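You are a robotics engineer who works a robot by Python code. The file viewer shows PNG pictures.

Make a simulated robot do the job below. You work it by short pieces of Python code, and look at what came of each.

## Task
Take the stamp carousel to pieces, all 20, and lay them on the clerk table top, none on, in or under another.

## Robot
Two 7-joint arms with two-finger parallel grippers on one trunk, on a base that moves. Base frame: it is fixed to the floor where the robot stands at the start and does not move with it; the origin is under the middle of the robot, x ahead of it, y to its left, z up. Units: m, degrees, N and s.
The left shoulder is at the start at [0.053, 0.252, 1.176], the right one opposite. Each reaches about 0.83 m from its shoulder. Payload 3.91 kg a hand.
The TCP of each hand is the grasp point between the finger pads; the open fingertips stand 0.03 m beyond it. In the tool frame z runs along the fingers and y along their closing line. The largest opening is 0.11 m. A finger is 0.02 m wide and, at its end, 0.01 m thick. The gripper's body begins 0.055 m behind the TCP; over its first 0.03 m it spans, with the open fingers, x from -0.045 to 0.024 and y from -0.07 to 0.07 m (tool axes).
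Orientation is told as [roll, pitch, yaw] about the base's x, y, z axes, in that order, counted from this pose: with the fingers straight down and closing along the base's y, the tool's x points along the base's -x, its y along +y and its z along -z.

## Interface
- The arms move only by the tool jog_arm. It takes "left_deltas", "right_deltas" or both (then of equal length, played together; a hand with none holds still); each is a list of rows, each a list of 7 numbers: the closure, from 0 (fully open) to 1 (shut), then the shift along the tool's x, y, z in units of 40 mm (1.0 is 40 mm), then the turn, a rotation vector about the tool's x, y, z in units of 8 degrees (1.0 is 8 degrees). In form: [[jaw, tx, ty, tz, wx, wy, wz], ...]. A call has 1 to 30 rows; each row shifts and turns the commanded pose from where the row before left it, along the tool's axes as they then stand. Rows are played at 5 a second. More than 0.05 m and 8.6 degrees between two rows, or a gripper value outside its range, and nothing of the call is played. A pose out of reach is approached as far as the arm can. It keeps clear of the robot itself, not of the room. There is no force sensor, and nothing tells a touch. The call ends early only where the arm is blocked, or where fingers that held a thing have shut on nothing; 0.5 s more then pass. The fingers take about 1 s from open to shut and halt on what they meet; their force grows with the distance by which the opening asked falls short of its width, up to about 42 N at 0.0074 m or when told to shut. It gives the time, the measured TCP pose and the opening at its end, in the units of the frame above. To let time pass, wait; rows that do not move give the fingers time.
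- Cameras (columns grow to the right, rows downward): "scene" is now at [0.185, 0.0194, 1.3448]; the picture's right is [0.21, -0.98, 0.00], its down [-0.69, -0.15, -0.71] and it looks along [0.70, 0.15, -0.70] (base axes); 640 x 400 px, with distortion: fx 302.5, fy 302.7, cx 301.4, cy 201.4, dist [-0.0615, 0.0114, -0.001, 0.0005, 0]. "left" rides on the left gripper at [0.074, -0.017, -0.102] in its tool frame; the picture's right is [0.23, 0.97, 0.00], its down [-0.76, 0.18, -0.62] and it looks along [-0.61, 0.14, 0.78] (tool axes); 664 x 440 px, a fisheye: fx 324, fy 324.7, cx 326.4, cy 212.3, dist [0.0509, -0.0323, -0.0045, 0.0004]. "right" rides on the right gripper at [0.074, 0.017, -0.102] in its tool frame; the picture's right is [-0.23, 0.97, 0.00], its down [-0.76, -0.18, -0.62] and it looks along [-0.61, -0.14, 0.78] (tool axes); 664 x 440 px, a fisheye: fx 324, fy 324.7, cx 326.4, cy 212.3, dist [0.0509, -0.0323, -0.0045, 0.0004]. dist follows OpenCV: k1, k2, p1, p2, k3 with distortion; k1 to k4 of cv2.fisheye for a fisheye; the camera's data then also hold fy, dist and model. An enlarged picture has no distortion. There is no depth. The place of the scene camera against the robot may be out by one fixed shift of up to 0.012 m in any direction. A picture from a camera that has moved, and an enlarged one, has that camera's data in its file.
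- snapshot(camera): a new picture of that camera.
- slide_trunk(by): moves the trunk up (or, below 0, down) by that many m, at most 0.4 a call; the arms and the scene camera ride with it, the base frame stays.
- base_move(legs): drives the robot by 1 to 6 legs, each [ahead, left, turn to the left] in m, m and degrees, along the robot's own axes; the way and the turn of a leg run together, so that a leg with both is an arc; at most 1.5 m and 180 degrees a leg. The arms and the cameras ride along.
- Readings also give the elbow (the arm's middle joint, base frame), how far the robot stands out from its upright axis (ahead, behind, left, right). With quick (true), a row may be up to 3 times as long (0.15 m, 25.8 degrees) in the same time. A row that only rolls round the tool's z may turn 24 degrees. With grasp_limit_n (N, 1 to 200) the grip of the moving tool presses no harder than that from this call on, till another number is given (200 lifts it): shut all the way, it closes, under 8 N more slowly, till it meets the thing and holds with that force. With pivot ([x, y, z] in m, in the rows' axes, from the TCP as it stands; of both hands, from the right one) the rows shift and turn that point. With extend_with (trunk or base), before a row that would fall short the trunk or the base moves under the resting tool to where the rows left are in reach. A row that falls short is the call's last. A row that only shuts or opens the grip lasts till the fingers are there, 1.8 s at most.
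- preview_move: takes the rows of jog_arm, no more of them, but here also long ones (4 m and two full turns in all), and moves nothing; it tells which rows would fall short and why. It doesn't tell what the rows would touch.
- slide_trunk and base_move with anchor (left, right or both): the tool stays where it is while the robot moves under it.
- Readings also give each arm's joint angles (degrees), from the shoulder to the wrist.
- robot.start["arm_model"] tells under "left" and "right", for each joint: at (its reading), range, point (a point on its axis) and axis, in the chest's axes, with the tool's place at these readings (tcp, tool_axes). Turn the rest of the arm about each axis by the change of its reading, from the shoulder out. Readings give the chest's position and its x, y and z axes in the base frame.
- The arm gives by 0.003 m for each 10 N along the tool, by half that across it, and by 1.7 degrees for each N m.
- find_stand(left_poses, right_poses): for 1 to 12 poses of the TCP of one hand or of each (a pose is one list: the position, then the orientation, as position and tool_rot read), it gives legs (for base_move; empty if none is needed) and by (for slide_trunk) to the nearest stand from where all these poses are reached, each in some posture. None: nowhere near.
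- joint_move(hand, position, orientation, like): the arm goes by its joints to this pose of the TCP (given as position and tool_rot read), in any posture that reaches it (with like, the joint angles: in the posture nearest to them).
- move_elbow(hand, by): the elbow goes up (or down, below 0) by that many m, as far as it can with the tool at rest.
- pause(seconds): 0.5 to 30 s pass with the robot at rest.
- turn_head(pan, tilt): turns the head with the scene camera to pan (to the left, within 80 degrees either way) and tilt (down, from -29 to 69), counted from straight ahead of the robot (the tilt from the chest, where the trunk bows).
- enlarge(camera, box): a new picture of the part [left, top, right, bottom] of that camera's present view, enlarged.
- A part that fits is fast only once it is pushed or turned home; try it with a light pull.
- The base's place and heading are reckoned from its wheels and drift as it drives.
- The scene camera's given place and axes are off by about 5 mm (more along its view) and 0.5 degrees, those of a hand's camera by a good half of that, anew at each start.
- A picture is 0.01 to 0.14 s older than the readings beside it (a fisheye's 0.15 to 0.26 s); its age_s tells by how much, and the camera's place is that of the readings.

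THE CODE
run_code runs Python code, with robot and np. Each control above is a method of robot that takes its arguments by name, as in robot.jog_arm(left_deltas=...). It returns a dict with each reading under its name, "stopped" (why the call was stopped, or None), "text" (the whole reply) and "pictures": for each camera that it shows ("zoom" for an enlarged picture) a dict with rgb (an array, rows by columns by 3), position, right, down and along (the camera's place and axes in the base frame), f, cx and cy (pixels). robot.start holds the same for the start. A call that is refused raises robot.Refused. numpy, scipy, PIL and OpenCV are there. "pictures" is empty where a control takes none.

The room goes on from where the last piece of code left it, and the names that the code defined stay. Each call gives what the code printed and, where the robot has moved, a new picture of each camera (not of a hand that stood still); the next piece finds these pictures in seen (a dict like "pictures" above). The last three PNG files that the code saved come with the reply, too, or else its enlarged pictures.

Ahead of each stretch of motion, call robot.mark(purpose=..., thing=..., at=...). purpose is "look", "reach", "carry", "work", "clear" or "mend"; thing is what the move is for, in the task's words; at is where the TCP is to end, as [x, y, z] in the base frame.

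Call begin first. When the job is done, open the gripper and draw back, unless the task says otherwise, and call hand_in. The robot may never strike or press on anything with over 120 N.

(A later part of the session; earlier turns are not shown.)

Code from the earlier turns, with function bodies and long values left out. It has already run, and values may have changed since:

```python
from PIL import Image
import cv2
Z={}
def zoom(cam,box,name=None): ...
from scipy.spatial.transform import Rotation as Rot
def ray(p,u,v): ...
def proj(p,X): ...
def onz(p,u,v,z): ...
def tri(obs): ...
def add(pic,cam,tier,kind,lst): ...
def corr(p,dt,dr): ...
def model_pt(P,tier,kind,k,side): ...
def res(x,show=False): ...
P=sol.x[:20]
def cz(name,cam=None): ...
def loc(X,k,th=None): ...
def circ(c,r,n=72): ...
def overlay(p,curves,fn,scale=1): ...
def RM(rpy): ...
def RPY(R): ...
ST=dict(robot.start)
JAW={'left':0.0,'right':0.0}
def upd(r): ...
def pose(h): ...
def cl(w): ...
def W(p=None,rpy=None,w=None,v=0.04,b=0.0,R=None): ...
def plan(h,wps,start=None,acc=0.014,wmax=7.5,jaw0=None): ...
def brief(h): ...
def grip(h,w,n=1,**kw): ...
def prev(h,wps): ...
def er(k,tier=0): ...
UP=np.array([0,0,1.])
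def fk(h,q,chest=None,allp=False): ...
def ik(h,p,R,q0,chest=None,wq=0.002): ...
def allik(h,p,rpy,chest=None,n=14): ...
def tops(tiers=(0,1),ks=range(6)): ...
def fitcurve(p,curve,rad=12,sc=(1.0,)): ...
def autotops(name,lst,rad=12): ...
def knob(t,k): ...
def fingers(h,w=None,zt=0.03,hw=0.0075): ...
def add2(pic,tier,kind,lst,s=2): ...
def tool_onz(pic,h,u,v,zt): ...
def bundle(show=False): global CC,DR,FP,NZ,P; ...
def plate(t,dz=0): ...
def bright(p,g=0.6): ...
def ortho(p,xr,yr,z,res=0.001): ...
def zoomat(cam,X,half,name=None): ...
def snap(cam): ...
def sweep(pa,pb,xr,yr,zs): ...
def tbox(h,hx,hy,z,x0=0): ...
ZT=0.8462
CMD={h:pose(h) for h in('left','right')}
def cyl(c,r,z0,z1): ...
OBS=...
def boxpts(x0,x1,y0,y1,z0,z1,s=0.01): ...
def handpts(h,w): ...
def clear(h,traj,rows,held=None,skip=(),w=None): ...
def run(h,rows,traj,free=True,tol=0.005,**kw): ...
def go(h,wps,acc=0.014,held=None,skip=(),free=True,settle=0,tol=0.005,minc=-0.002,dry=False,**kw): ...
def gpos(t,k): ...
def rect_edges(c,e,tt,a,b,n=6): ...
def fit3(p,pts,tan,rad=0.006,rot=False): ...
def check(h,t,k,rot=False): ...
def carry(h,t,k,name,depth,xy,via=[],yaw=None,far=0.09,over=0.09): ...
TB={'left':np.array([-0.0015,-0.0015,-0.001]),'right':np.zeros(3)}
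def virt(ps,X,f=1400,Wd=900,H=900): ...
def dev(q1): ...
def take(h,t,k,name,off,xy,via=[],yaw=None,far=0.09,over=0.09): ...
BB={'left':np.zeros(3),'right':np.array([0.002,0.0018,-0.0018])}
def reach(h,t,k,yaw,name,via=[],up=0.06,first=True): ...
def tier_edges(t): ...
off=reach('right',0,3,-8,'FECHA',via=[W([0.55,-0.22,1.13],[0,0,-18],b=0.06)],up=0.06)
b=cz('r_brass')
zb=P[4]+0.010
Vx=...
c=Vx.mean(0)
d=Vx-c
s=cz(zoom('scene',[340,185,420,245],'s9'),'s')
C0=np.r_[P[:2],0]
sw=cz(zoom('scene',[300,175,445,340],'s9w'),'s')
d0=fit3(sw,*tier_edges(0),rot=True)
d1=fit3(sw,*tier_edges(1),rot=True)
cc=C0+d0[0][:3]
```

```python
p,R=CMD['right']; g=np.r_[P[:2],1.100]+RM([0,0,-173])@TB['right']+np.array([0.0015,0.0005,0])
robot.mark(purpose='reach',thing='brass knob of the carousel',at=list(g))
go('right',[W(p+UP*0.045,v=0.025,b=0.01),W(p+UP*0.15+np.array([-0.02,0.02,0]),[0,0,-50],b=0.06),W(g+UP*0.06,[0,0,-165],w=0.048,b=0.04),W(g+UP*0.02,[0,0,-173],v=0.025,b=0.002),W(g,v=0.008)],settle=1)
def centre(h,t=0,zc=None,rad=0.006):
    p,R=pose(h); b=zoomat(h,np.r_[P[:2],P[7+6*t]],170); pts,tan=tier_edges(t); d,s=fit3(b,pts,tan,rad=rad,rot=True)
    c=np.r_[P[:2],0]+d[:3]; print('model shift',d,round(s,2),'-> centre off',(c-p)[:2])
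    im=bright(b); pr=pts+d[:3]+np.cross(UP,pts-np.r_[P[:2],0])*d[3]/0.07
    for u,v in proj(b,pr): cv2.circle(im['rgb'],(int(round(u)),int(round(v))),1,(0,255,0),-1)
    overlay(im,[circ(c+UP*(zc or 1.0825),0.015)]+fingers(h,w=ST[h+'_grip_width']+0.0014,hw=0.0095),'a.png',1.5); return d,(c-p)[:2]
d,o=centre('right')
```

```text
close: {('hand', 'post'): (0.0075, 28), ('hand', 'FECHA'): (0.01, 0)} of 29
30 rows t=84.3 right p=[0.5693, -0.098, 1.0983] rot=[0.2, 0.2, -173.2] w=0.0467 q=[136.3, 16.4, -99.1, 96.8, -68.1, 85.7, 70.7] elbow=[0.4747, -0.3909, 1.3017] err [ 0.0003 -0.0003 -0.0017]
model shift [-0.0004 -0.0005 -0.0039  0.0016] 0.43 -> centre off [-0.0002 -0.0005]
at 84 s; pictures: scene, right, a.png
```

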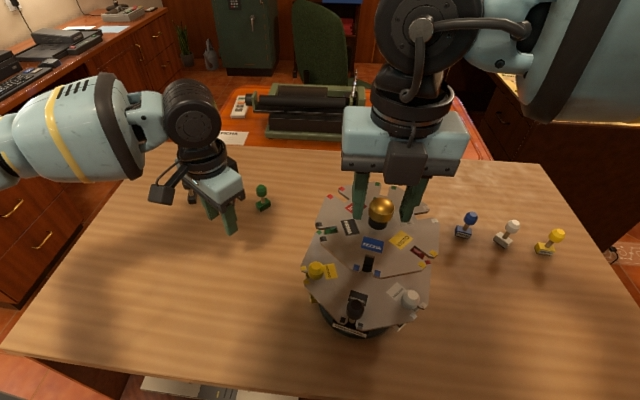

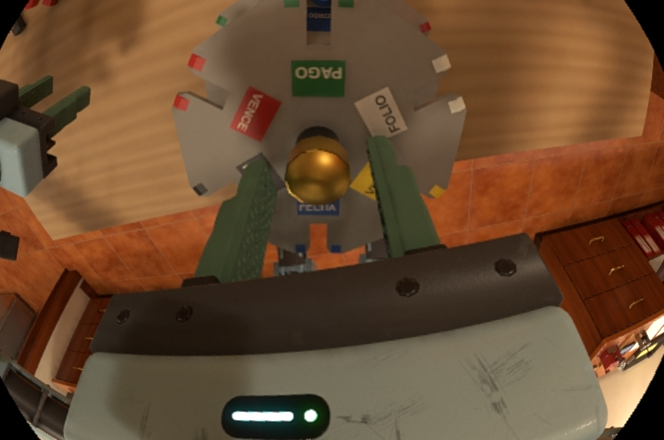

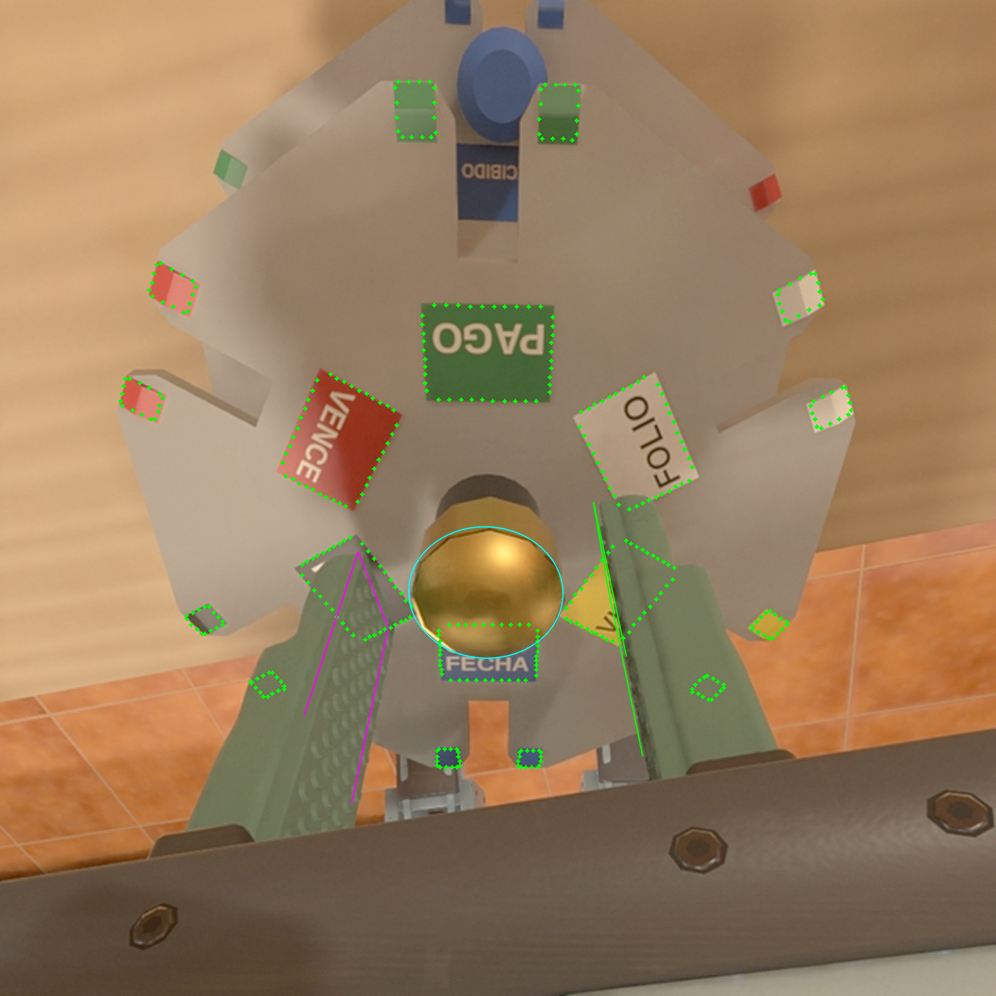

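```python
p,R=CMD['right']; o=np.array([0,-0.0005,-0.0025])
run('right',[[cl(0.042)]+list(map(float,R.T@o/0.04))+[0,0,0],[1,0,0,0,0,0,0]],[(p+o,R)],grasp_limit_n=30)
zoom('scene',[345,180,420,240],'sk0'); zoom('right',[250,100,400,240],'rk0')
def twist(h,deg,dz=0,step=15,**kw):
    p,R=CMD[h]; n=int(np.ceil(abs(deg)/step))
    rows=[[JAW[h],0,0,float(-dz/n/0.04),0,0,float(-deg/n/8)] for i in range(n)]
    return run(h,rows,[(p+R@[0,0,-dz],R@Rot.from_rotvec([0,0,-np.radians(deg)]).as_matrix())],free=False,**kw)
robot.mark(purpose='work',thing='brass knob of the carousel',at=list(CMD['right'][0]))
twist('right',45,step=9)
zoom('scene',[345,180,420,240],'sk1'); zoom('right',[250,100,400,240],'rk1')
```

```text
2 rows t=85.4 right p=[0.5683, -0.0974, 1.0972] rot=[0.1, -0.1, -173.2] w=0.0285 q=[136.0, 16.4, -99.2, 96.6, -68.0, 85.5, 70.6] elbow=[0.4755, -0.3901, 1.3017] err [-0.0008  0.0009  0.    ]
5 rows t=87.0 right p=[0.5685, -0.0978, 1.0974] rot=[0.1, -0.2, -127.6] w=0.0285 q=[132.2, 16.9, -94.7, 96.8, -71.4, 89.0, 26.4] elbow=[0.4791, -0.3948, 1.2808] err [-0.0004  0.0003  0.0002]
at 87 s; pictures: scene, right, 188_zoom.png, 190_zoom.png, 191_zoom.png
```

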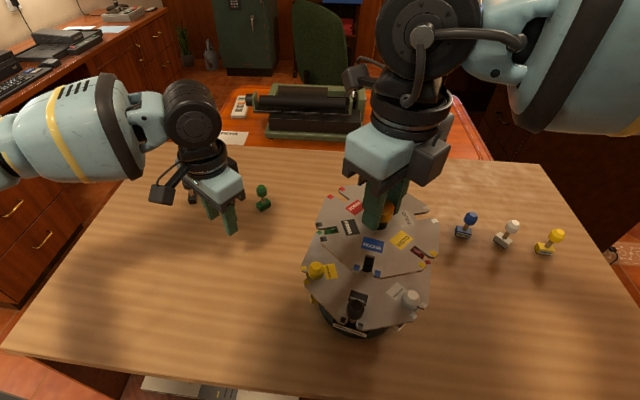

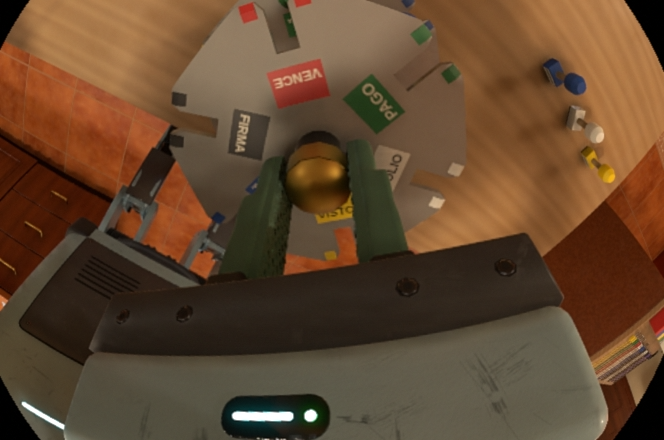

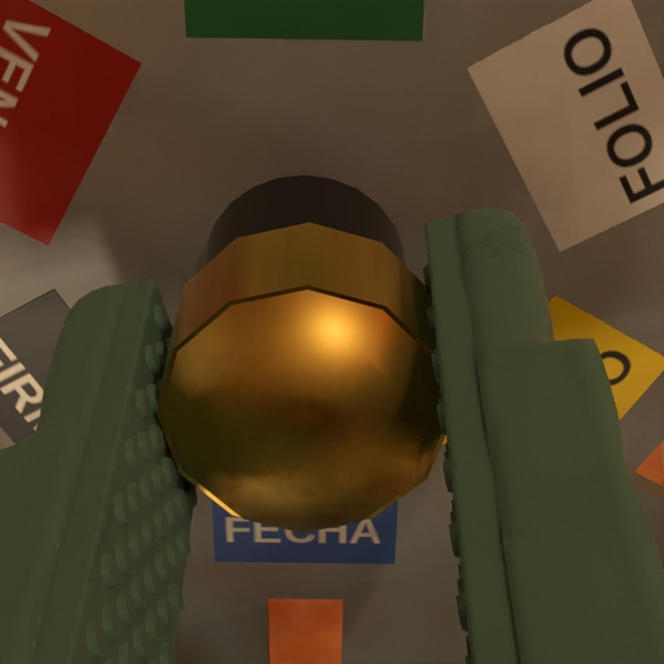

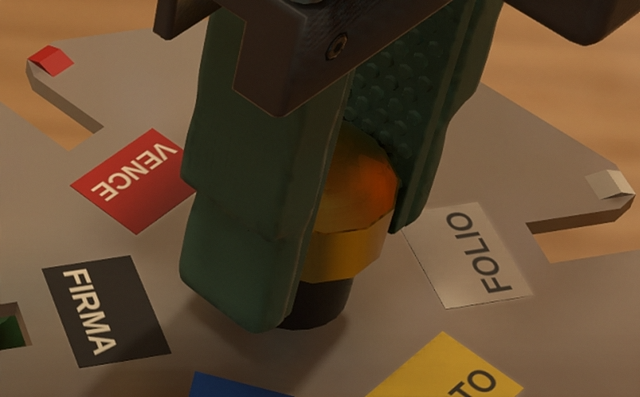

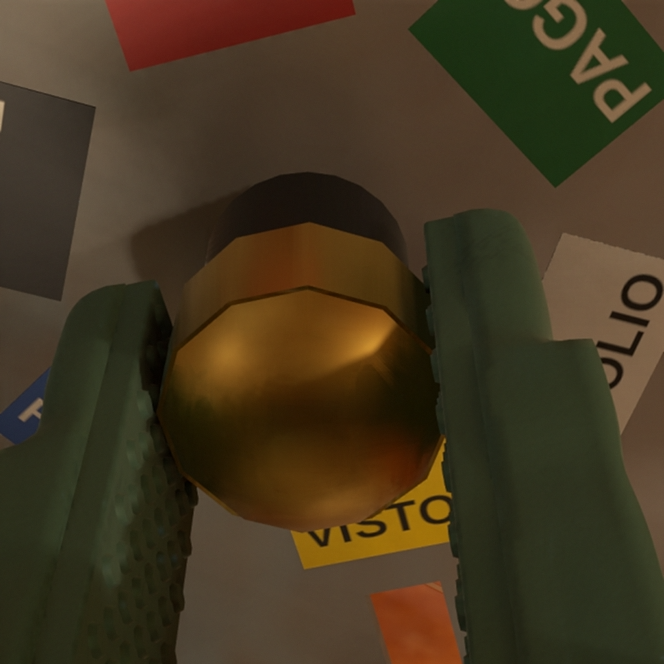

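```python
def relz(name,h,pr):
    d,s=fit3(cz(name),*tier_edges(0),rot=True); return d, pr[0][2]-(P[7]+d[2])
zoom('right',[160,0,480,260],'rw1'); print('TCP above plate',relz('rw1','right',pose('right')))
twist('right',180,dz=0.002,step=15)
grip('right',0)
zoom('right',[160,0,480,260],'rw2'); print('TCP above plate',relz('rw2','right',pose('right')))
zoom('scene',[345,180,420,240],'sk2'); zoom('right',[250,100,400,240],'rk2')
```

```text
TCP above plate (array([-0.0012,  0.0001,  0.0012,  0.0021]), np.float64(0.04441270922963647))
12 rows t=89.7 right p=[0.5705, -0.0964, 1.098] rot=[0.0, -0.4, 52.1] w=0.0285 q=[121.3, 16.7, -81.4, 96.9, -80.4, 99.7, -150.7] elbow=[0.4961, -0.3923, 1.229] err [ 0.0016  0.0017 -0.0012]
grip right 0.0285 [0.5705, -0.0964, 1.0979] None
TCP above plate (array([0.002 , 0.0029, 0.0012, 0.0016]), np.float64(0.04491270922963664))
at 90 s; pictures: scene, right, 196_zoom.png, 197_zoom.png, 198_zoom.png
```

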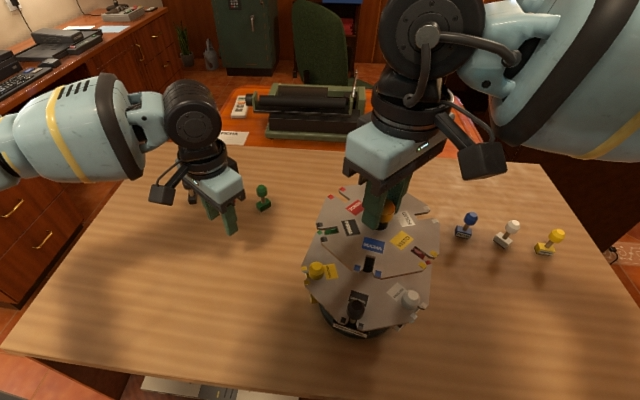

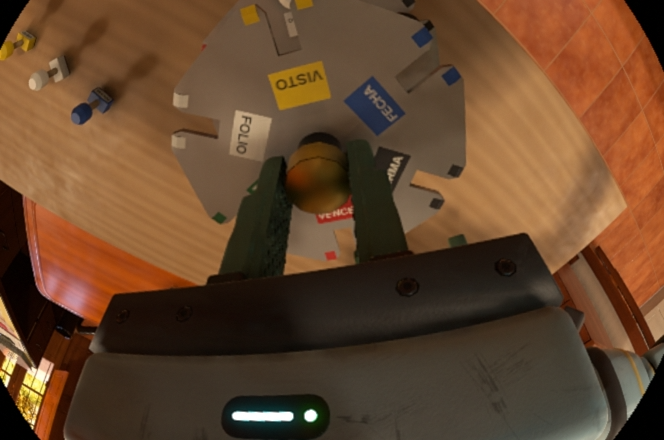

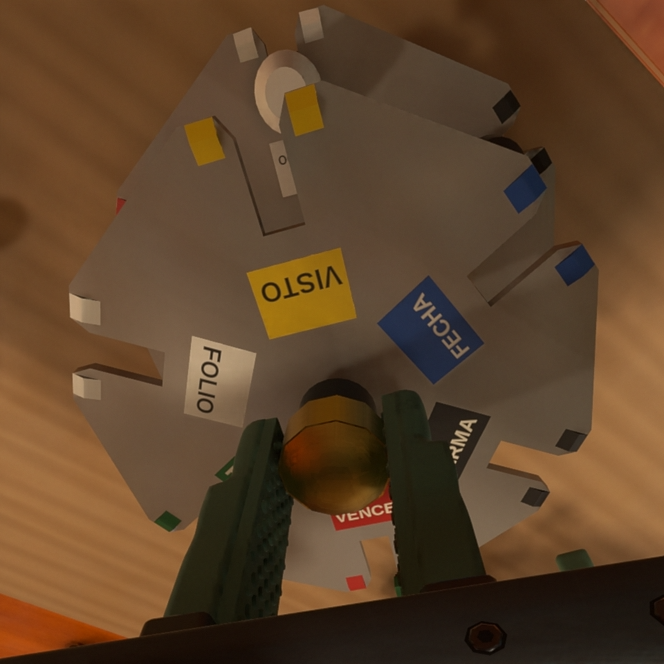

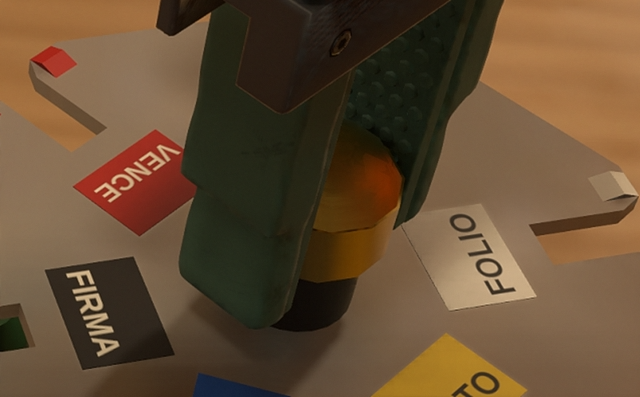

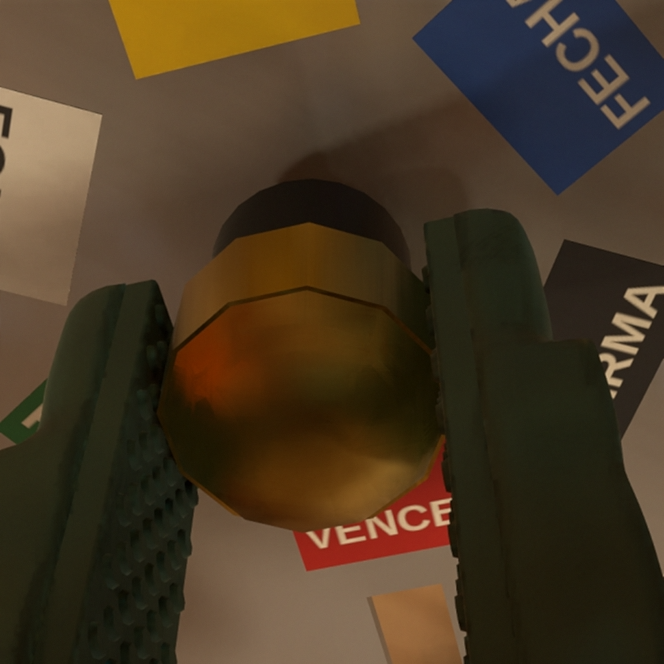

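```python
zoom('left',[0,90,120,260],'lb0'); zoom('scene',[300,260,430,345],'sb0')
p,R=CMD['right']
run('right',[[1,0,0,-0.05,0,0,0]]*2+[[1,0,0,0,0,0,0]],[(p+UP*0.004,R)],free=False,tol=0.008)
zoom('right',[160,0,480,260],'rw3'); print('TCP above plate',relz('rw3','right',pose('right')))
zoom('left',[0,90,120,260],'lb1'); zoom('scene',[300,260,430,345],'sb1'); zoom('scene',[345,180,420,240],'sk3')
def side(a,b,fn): Image.fromarray(np.concatenate([bright(Z[a])['rgb'],bright(Z[b])['rgb']],1)).save(fn)
side('lb0','lb1','a.png'); side('sk2','sk3','b.png'); side('sb0','sb1','c.png')
```

```text
3 rows t=90.8 right p=[0.5704, -0.0967, 1.0981] rot=[0.1, -0.1, 52.0] w=0.0285 q=[121.3, 16.6, -81.3, 96.9, -80.3, 99.8, -150.6] elbow=[0.4966, -0.3895, 1.2302] err [ 0.0015  0.0014 -0.0051]
TCP above plate (array([0.002 , 0.0025, 0.0012, 0.0016]), np.float64(0.045112709229636616))
at 91 s; pictures: scene, a.png, b.png, c.png
```

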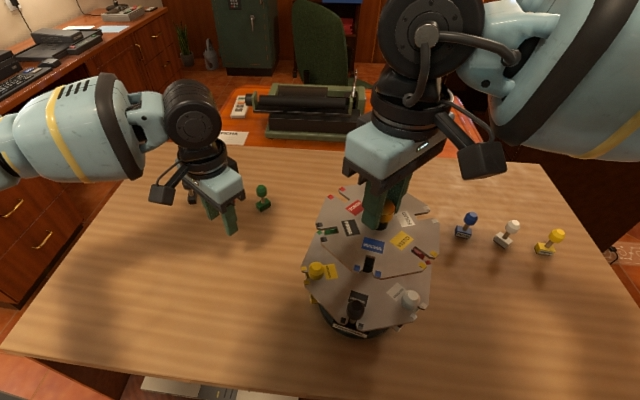

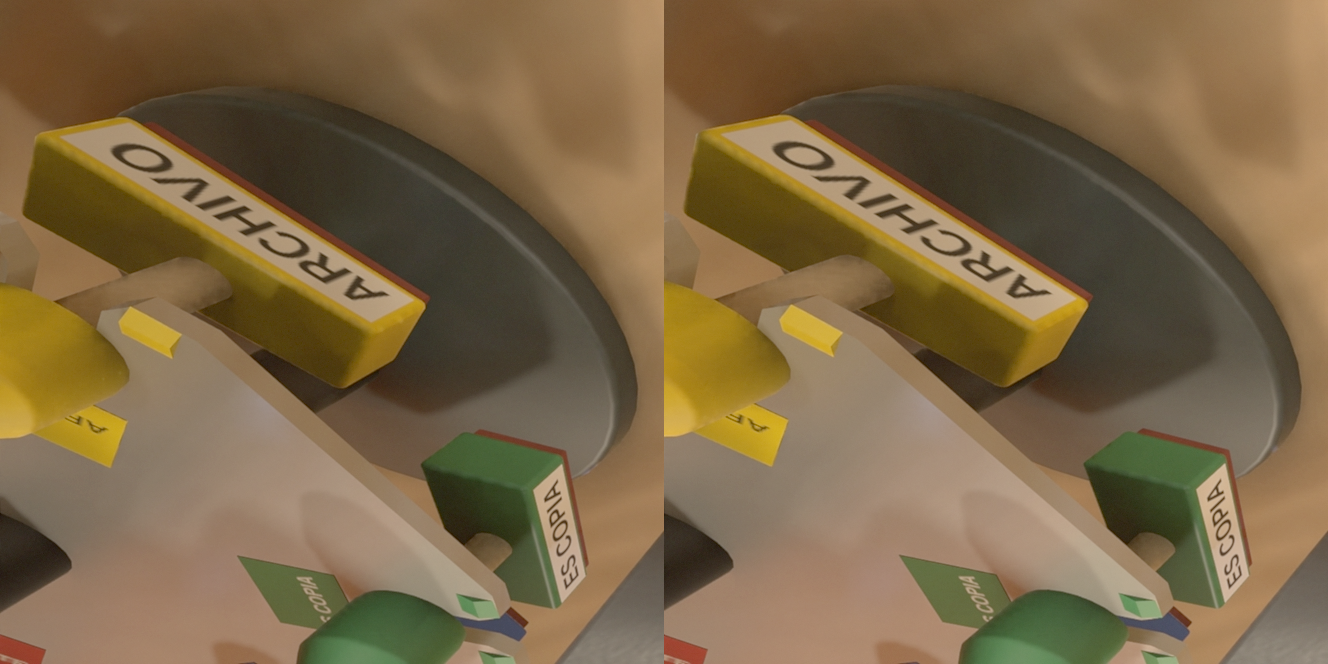

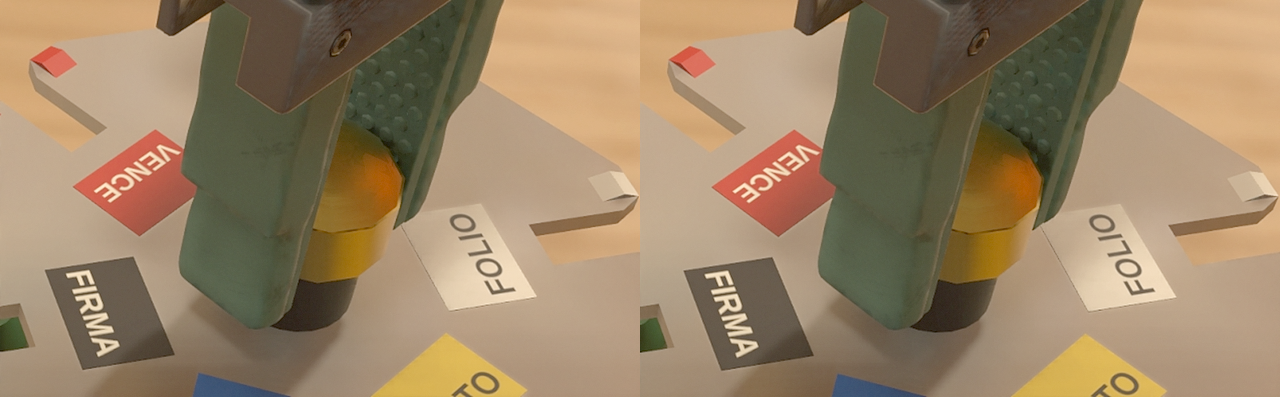

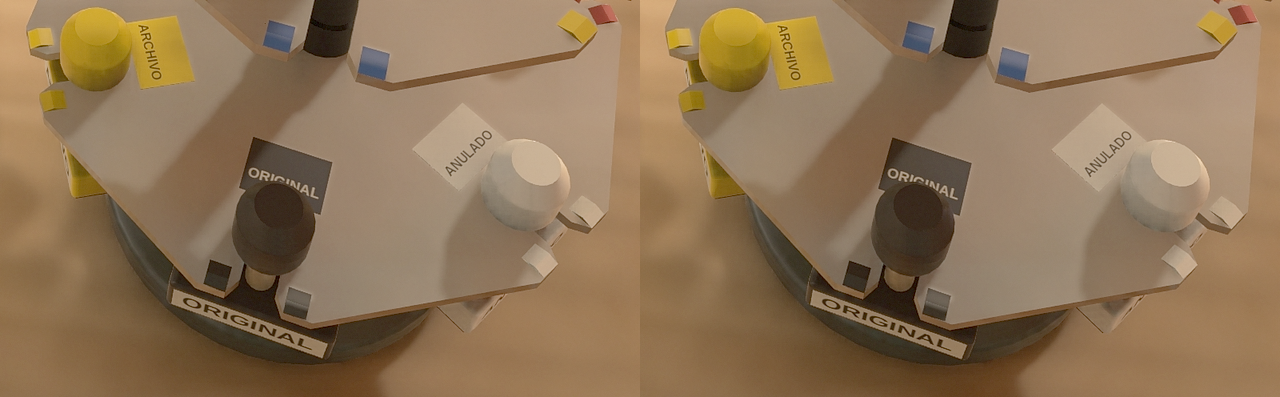

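```python
p,R=CMD['right']; q=np.array([0.5697,-0.0969,1.0980])
run('right',[[1]+list(map(float,R.T@(q-p)/0.04))+[0,0,0],[cl(0.041),0,0,0,0,0,0]],[(q,R)],free=False)
print(ST['text'].split('right joints')[-1][:80])
print(robot.preview_move(right_deltas=[[JAW['right'],0,0,0,0,0,300/13/8]]*13)['text'])
twist('right',-300,step=23.5)
s=cz(zoom('scene',[340,185,420,245],'s10'),'s')
side('s9','s10','a.png')
```

```text
2 rows t=91.7 right p=[0.5701, -0.0972, 1.0984] rot=[0.0, -0.2, 52.1] w=0.0413 q=[121.3, 16.6, -81.3, 96.6, -80.4, 99.9, -150.8] elbow=[0.4942, -0.3944, 1.2313] err [ 0.0004 -0.0003  0.0004]
 allow a turn about the tool's z of: [360.0, -20.0]
trunk travel left (down, up)
every row is in reach
13 rows t=94.7 right p=[0.5696, -0.0977, 1.0982] rot=[0.1, 0.0, 111.4] w=0.0413 q=[143.4, 14.5, -108.4, 96.4, -60.9, 78.3, 142.3] elbow=[0.4612, -0.3795, 1.3344] err [-0.0001 -0.0008  0.0002]
at 95 s; pictures: scene, right, a.png
```

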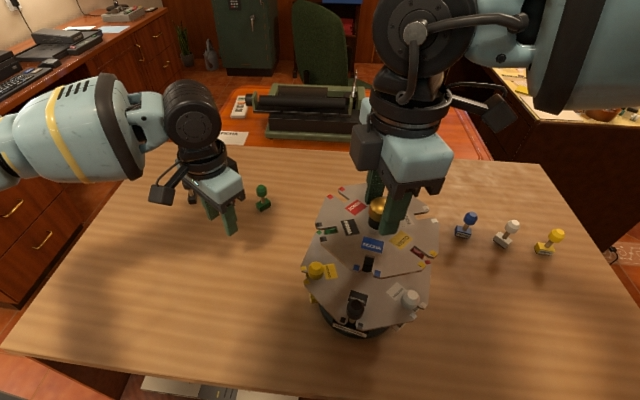

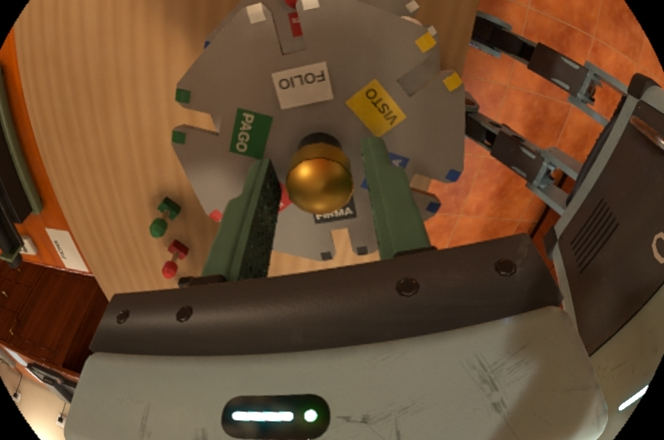

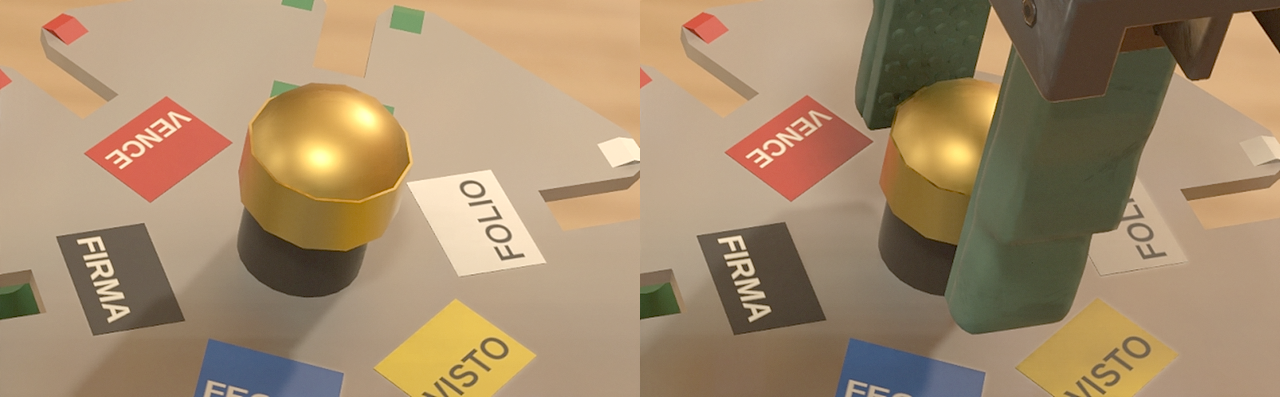

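```python
def stroke(dz=0.0035):
    grip('right',0,grasp_limit_n=30); z0=ST['right_position'][2]
    twist('right',300,dz=dz,step=19)
    zoom('right',[160,0,480,260],'rw'); print('rise',ST['right_position'][2]-z0,'TCP above plate',relz('rw','right',pose('right')))
    zoom('scene',[345,180,420,240],'sk4'); side('sk2','sk4','a.png')
stroke()
```

```text
grip right 0.0289 [0.5692, -0.0978, 1.0982] None
16 rows t=99.2 right p=[0.5702, -0.0954, 1.0987] rot=[0.1, 0.0, 51.8] w=0.0289 q=[121.9, 16.5, -81.6, 96.5, -79.8, 99.8, -150.5] elbow=[0.4953, -0.3929, 1.2294] err [ 0.0005  0.0015 -0.0028]
rise 0.0004999999999999449 TCP above plate (array([0.0033, 0.0044, 0.0001, 0.0072]), np.float64(0.04677937589630332))
at 99 s; pictures: scene, right, a.png
```

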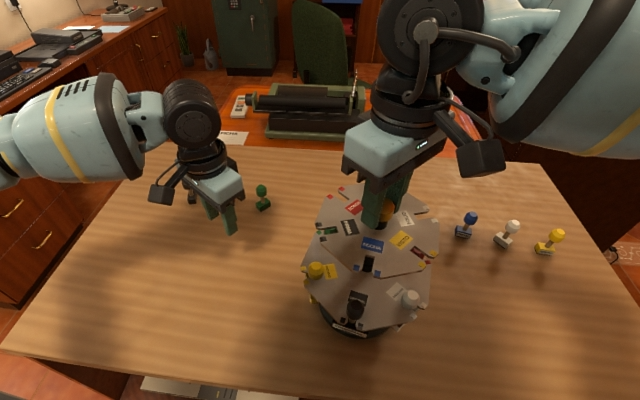

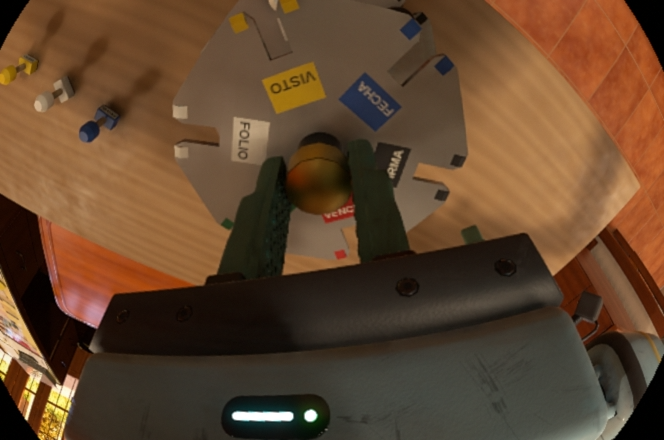

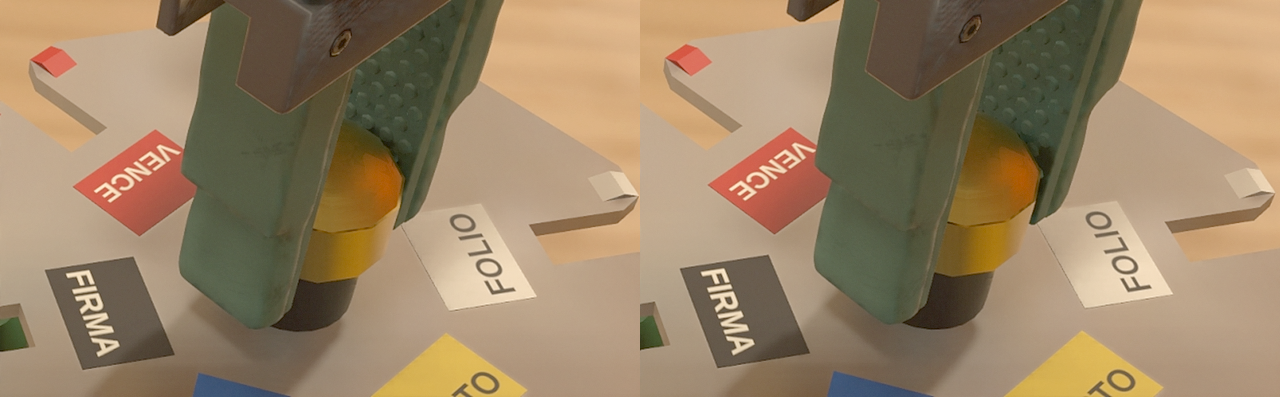

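```python
def rebite(z):
    p,R=CMD['right']; q=np.array([0.5697,-0.0967,z])
    run('right',[[1]+list(map(float,R.T@(q-p)/0.04))+[0,0,0],[cl(0.041),0,0,0,0,0,0]],[(q,R)],free=False)
    twist('right',-300,step=23.5)
rebite(1.0992); stroke()
```

```text
2 rows t=99.9 right p=[0.5705, -0.0954, 1.0992] rot=[0.1, 0.0, 51.8] w=0.0411 q=[121.9, 16.5, -81.6, 96.4, -79.9, 99.8, -150.6] elbow=[0.4953, -0.3929, 1.2294] err [0.0008 0.0013 0.    ]
13 rows t=103.1 right p=[0.5704, -0.0955, 1.0986] rot=[0.0, -0.2, 111.3] w=0.0411 q=[142.9, 14.9, -107.4, 96.5, -61.5, 79.0, 142.6] elbow=[0.4606, -0.3806, 1.331] err [ 0.0007  0.0012 -0.0006]
grip right 0.0285 [0.5702, -0.0955, 1.0986] None
16 rows t=107.5 right p=[0.5698, -0.0966, 1.1003] rot=[0.1, 0.1, 52.1] w=0.0282 q=[121.6, 16.4, -81.0, 96.4, -80.1, 100.3, -150.7] elbow=[0.4968, -0.3904, 1.2299] err [ 0.0001  0.0001 -0.0024]
rise 0.0017000000000000348 TCP above plate (array([0.0015, 0.0044, 0.0012, 0.0041]), np.float64(0.047312709229636596))
at 107 s; pictures: scene, a.png
```

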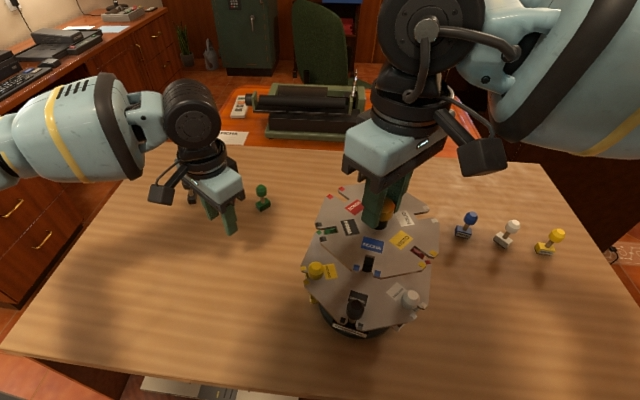

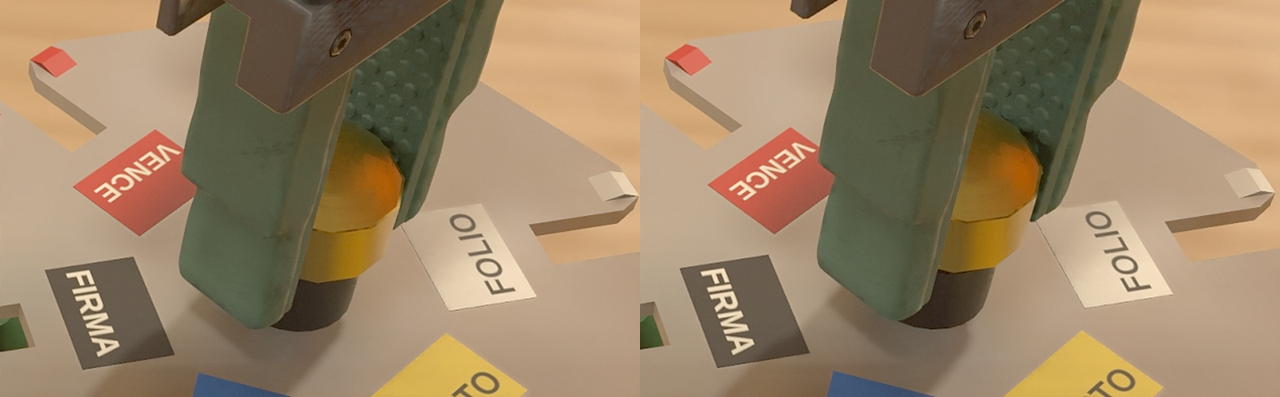

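```python
rebite(1.1003); stroke()
```

```text
2 rows t=108.1 right p=[0.5701, -0.0965, 1.1008] rot=[0.1, 0.0, 52.0] w=0.0413 q=[121.5, 16.4, -81.0, 96.3, -80.1, 100.3, -150.7] elbow=[0.4968, -0.3904, 1.2299] err [0.0004 0.0002 0.0005]
13 rows t=111.3 right p=[0.5698, -0.0962, 1.1002] rot=[0.0, 0.1, 111.5] w=0.0413 q=[142.3, 14.9, -106.8, 96.4, -62.1, 79.6, 143.0] elbow=[0.4615, -0.3806, 1.3319] err [ 0.0001  0.0005 -0.0001]
grip right 0.0284 [0.5696, -0.0961, 1.1002] None
16 rows t=115.9 right p=[0.5701, -0.0967, 1.0999] rot=[0.1, 0.1, 52.0] w=0.0283 q=[120.8, 16.2, -80.1, 96.3, -80.7, 101.1, -150.5] elbow=[0.4959, -0.3882, 1.2254] err [ 0.0004 -0.     -0.0039]
rise -0.00029999999999996696 TCP above plate (array([0.0028, 0.0032, 0.0016, 0.004 ]), np.float64(0.046512709229636684))
at 116 s; pictures: scene, a.png
```

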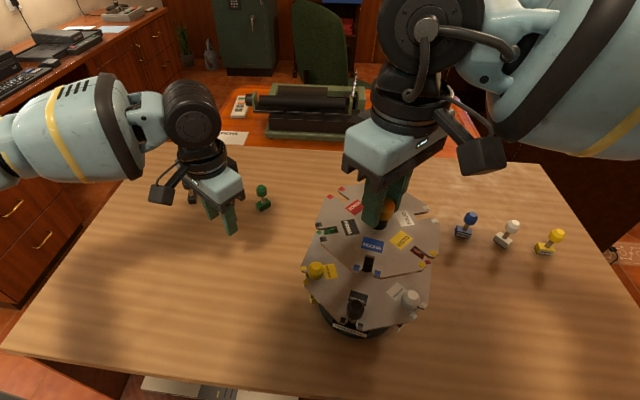

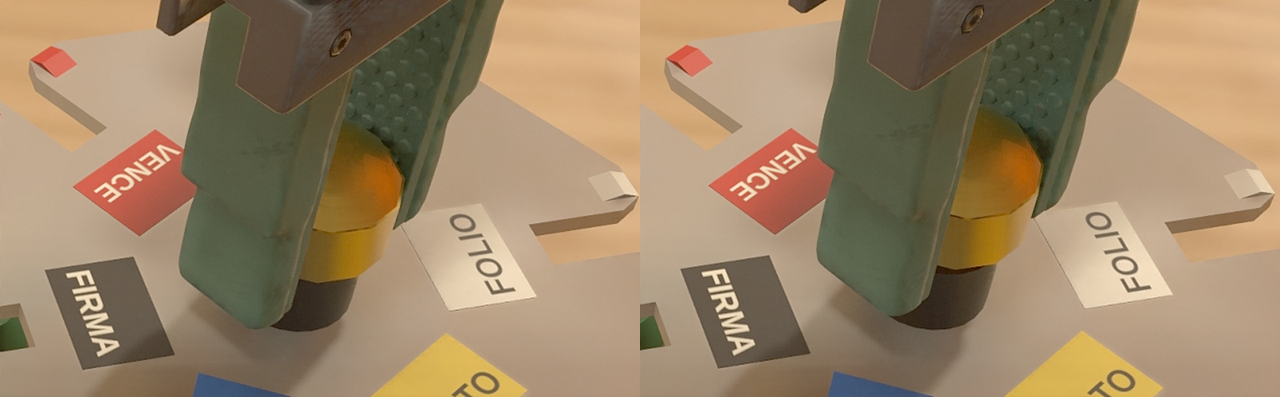

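```python
Z['sk2']=Z['sk4']; rebite(1.1012); stroke(0.004)
```

```text
2 rows t=116.5 right p=[0.5704, -0.0967, 1.1003] rot=[0.0, 0.0, 51.9] w=0.0411 q=[120.8, 16.2, -80.1, 96.2, -80.7, 101.1, -150.6] elbow=[0.4959, -0.3882, 1.2254] err [ 0.0007  0.     -0.0009]
13 rows t=119.6 right p=[0.5706, -0.0964, 1.0994] rot=[-0.1, 0.2, 111.6] w=0.0411 q=[141.4, 15.1, -105.5, 96.2, -63.1, 80.7, 143.2] elbow=[0.4645, -0.3826, 1.3267] err [ 0.0009  0.0003 -0.0018]
grip right 0.0291 [0.5694, -0.0966, 1.1001] None
16 rows t=124.2 right p=[0.5702, -0.0958, 1.1008] rot=[0.0, 0.1, 52.0] w=0.0291 q=[120.8, 16.1, -80.0, 96.2, -80.8, 101.4, -150.4] elbow=[0.4957, -0.3871, 1.2265] err [ 0.0005  0.0009 -0.0044]
rise 0.0006999999999999229 TCP above plate (array([0.0021, 0.0039, 0.0004, 0.0037]), np.float64(0.048612709229636675))
at 124 s; pictures: scene, a.png
```

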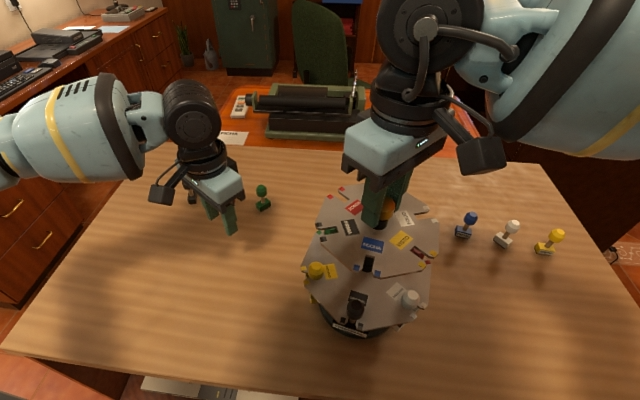

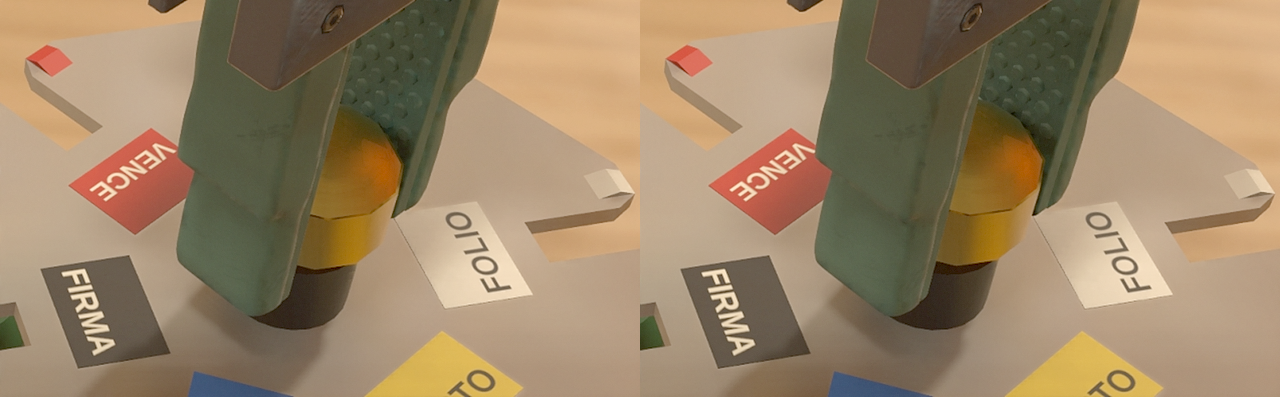

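```python
zc=1.1023
for i in range(3):
    Z['sk2']=Z['sk4']; rebite(zc); z0=ST['right_position'][2]; stroke(0.0045); zc+=0.00104
    if ST['right_position'][2]-z0>0.0028: print('free?'); break
```

```text
2 rows t=125.0 right p=[0.5704, -0.0958, 1.1011] rot=[-0.1, 0.1, 52.0] w=0.0412 q=[120.8, 16.1, -80.0, 96.1, -80.8, 101.3, -150.4] elbow=[0.4957, -0.3871, 1.2265] err [ 0.0007  0.0009 -0.0012]
13 rows t=128.1 right p=[0.5698, -0.096, 1.1007] rot=[-0.1, 0.1, 111.4] w=0.0412 q=[141.2, 15.2, -105.3, 96.4, -63.3, 80.7, 143.6] elbow=[0.4668, -0.3836, 1.3251] err [ 0.0001  0.0007 -0.0016]
grip right 0.0283 [0.5696, -0.0962, 1.1013] None
16 rows t=132.7 right p=[0.5704, -0.0964, 1.1056] rot=[0.0, -0.1, 51.9] w=0.0283 q=[121.0, 16.2, -79.6, 96.0, -80.6, 101.6, -150.6] elbow=[0.4943, -0.3886, 1.2271] err [ 0.0007  0.0003 -0.0012]
rise 0.0042999999999999705 TCP above plate (array([0.0031, 0.0037, 0.0016, 0.0043]), np.float64(0.0522127092296365))
free?
at 133 s; pictures: scene, right, a.png
```

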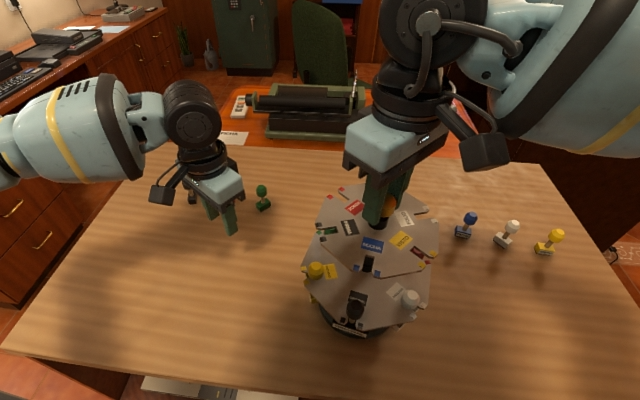

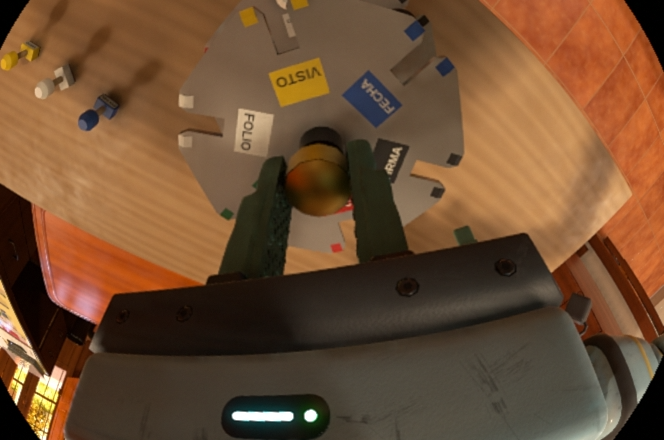

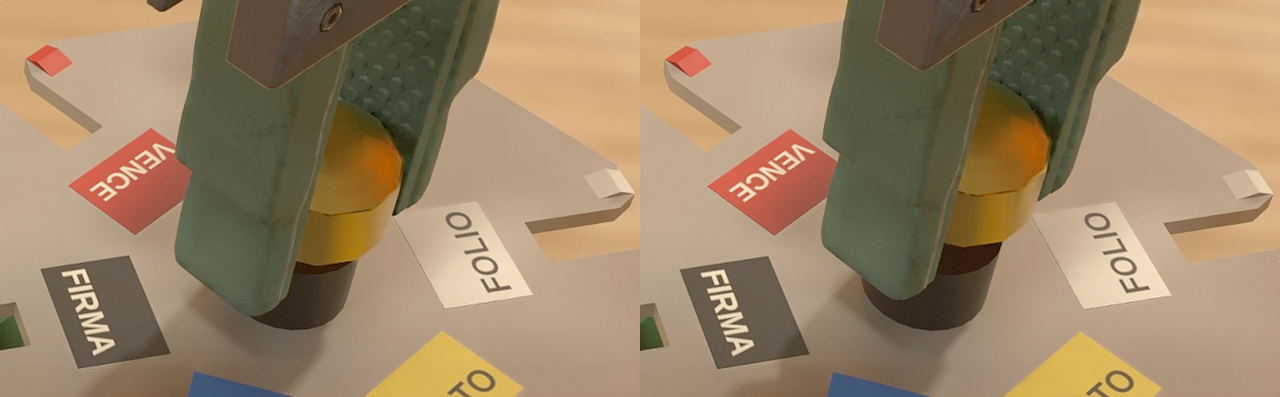

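```python
p,R=CMD['right']; pl=np.array([0.76,-0.215,ZT+0.0325])
robot.mark(purpose='carry',thing='brass knob of the carousel',at=list(pl))
go('right',[W(p+UP*0.04,v=0.008)],skip=('post',),settle=1)
s=cz(zoom('scene',[345,150,440,240],'sk5'),'s'); zoom('right',[240,60,400,230],'rk5')
Image.fromarray(bright(s)['rgb']).resize((1280,794)).save('a.png'); Image.fromarray(bright(Z['rk5'])['rgb']).save('b.png')
```

```text
close: {} of 6
7 rows t=134.3 right p=[0.5701, -0.0961, 1.146] rot=[0.0, -0.1, 51.7] w=0.0283 q=[126.8, 15.6, -80.4, 93.0, -75.3, 102.2, -151.8] elbow=[0.4883, -0.3862, 1.2632] err [ 0.0004  0.0006 -0.0008]
at 134 s; pictures: scene, right, a.png, b.png
```

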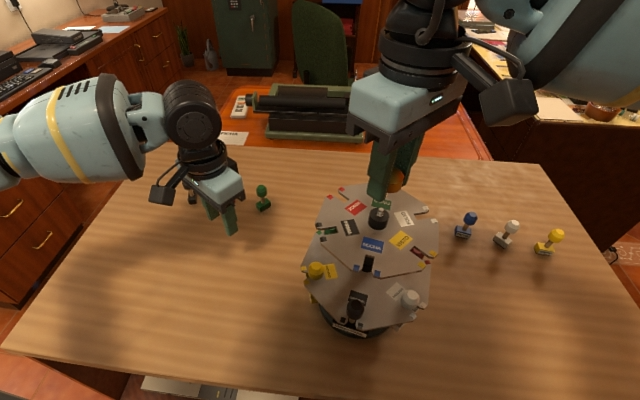

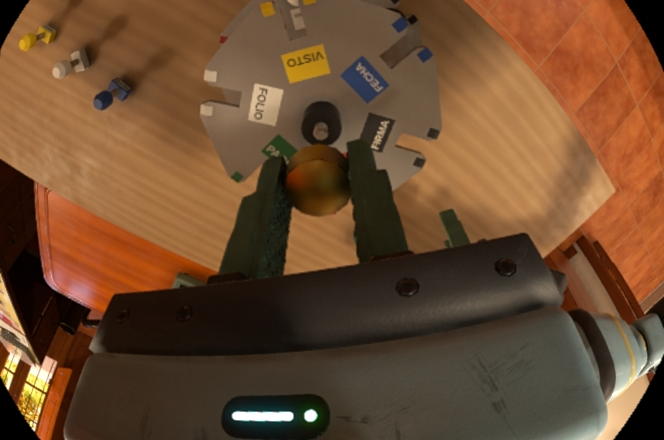

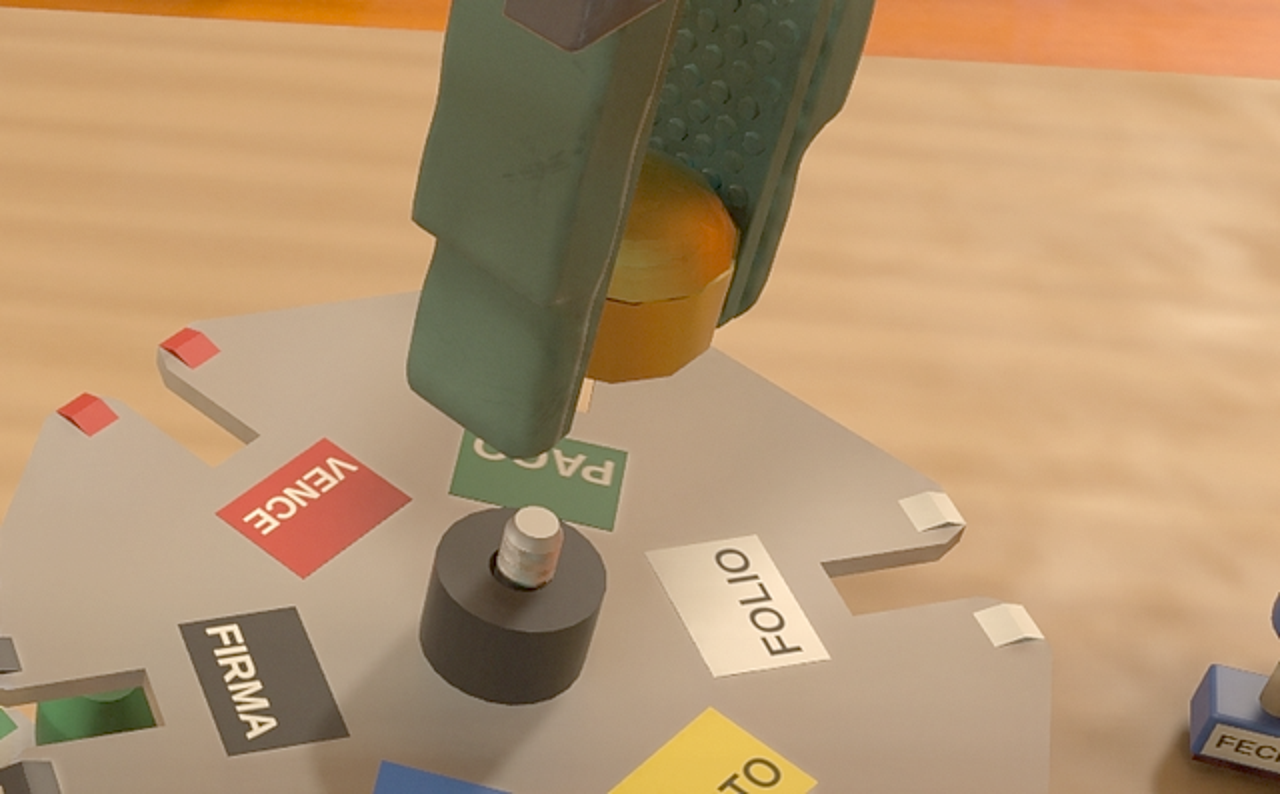

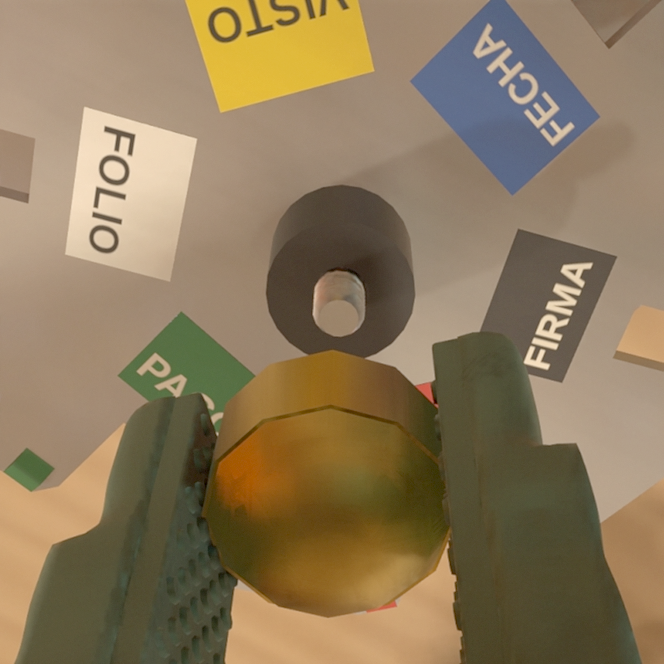

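```python
X,e=tri([(cz('sk5'),537/2,522/2),(cz('rk5'),340,318)]); print('rod top',X,e)
X,e=tri([(cz('sk5'),521/2,569/2),(cz('rk5'),340,290)]); print('hub top',X,e)
OBS['post']=cyl(P,0.0125,ZT,1.069); OBS['rod']=cyl(P,0.004,ZT,1.082)
p,R=CMD['right']; pl=np.array([0.77,-0.215,ZT+0.0325])
wp=[W(p+[0.12,-0.075,0.0],[0,0,28],b=0.08),W(pl+UP*0.15,[0,0,20],b=0.07),W(pl+UP*0.012,v=0.03,b=0.002),W(pl,v=0.005)]
held=boxpts(-0.015,0.015,-0.015,0.015,0.008,0.028)
go('right',wp,held=held,free=False,minc=0.0005,settle=1)
zoomat('scene',pl-UP*0.02,30); zoom('right',[240,90,400,240])
```

```text
rod top [ 0.5716 -0.0957  1.0772] [0.0016, 0.0016]
hub top [ 0.5719 -0.0955  1.0666] [0.0013, 0.0013]
close: {('hand', 'table'): (0.0015, 16), ('held', 'table'): (0.0045, 16)} of 17
18 rows t=138.1 right p=[0.7694, -0.2153, 0.8807] rot=[0.1, 0.0, 19.9] w=0.0283 q=[103.1, 10.4, -92.0, 43.1, -93.7, 80.7, -166.9] elbow=[0.5023, -0.3558, 1.1236] err [-0.0006 -0.0003  0.002 ]
at 138 s; pictures: scene, right, 254_zoom.png, 255_zoom.png
```

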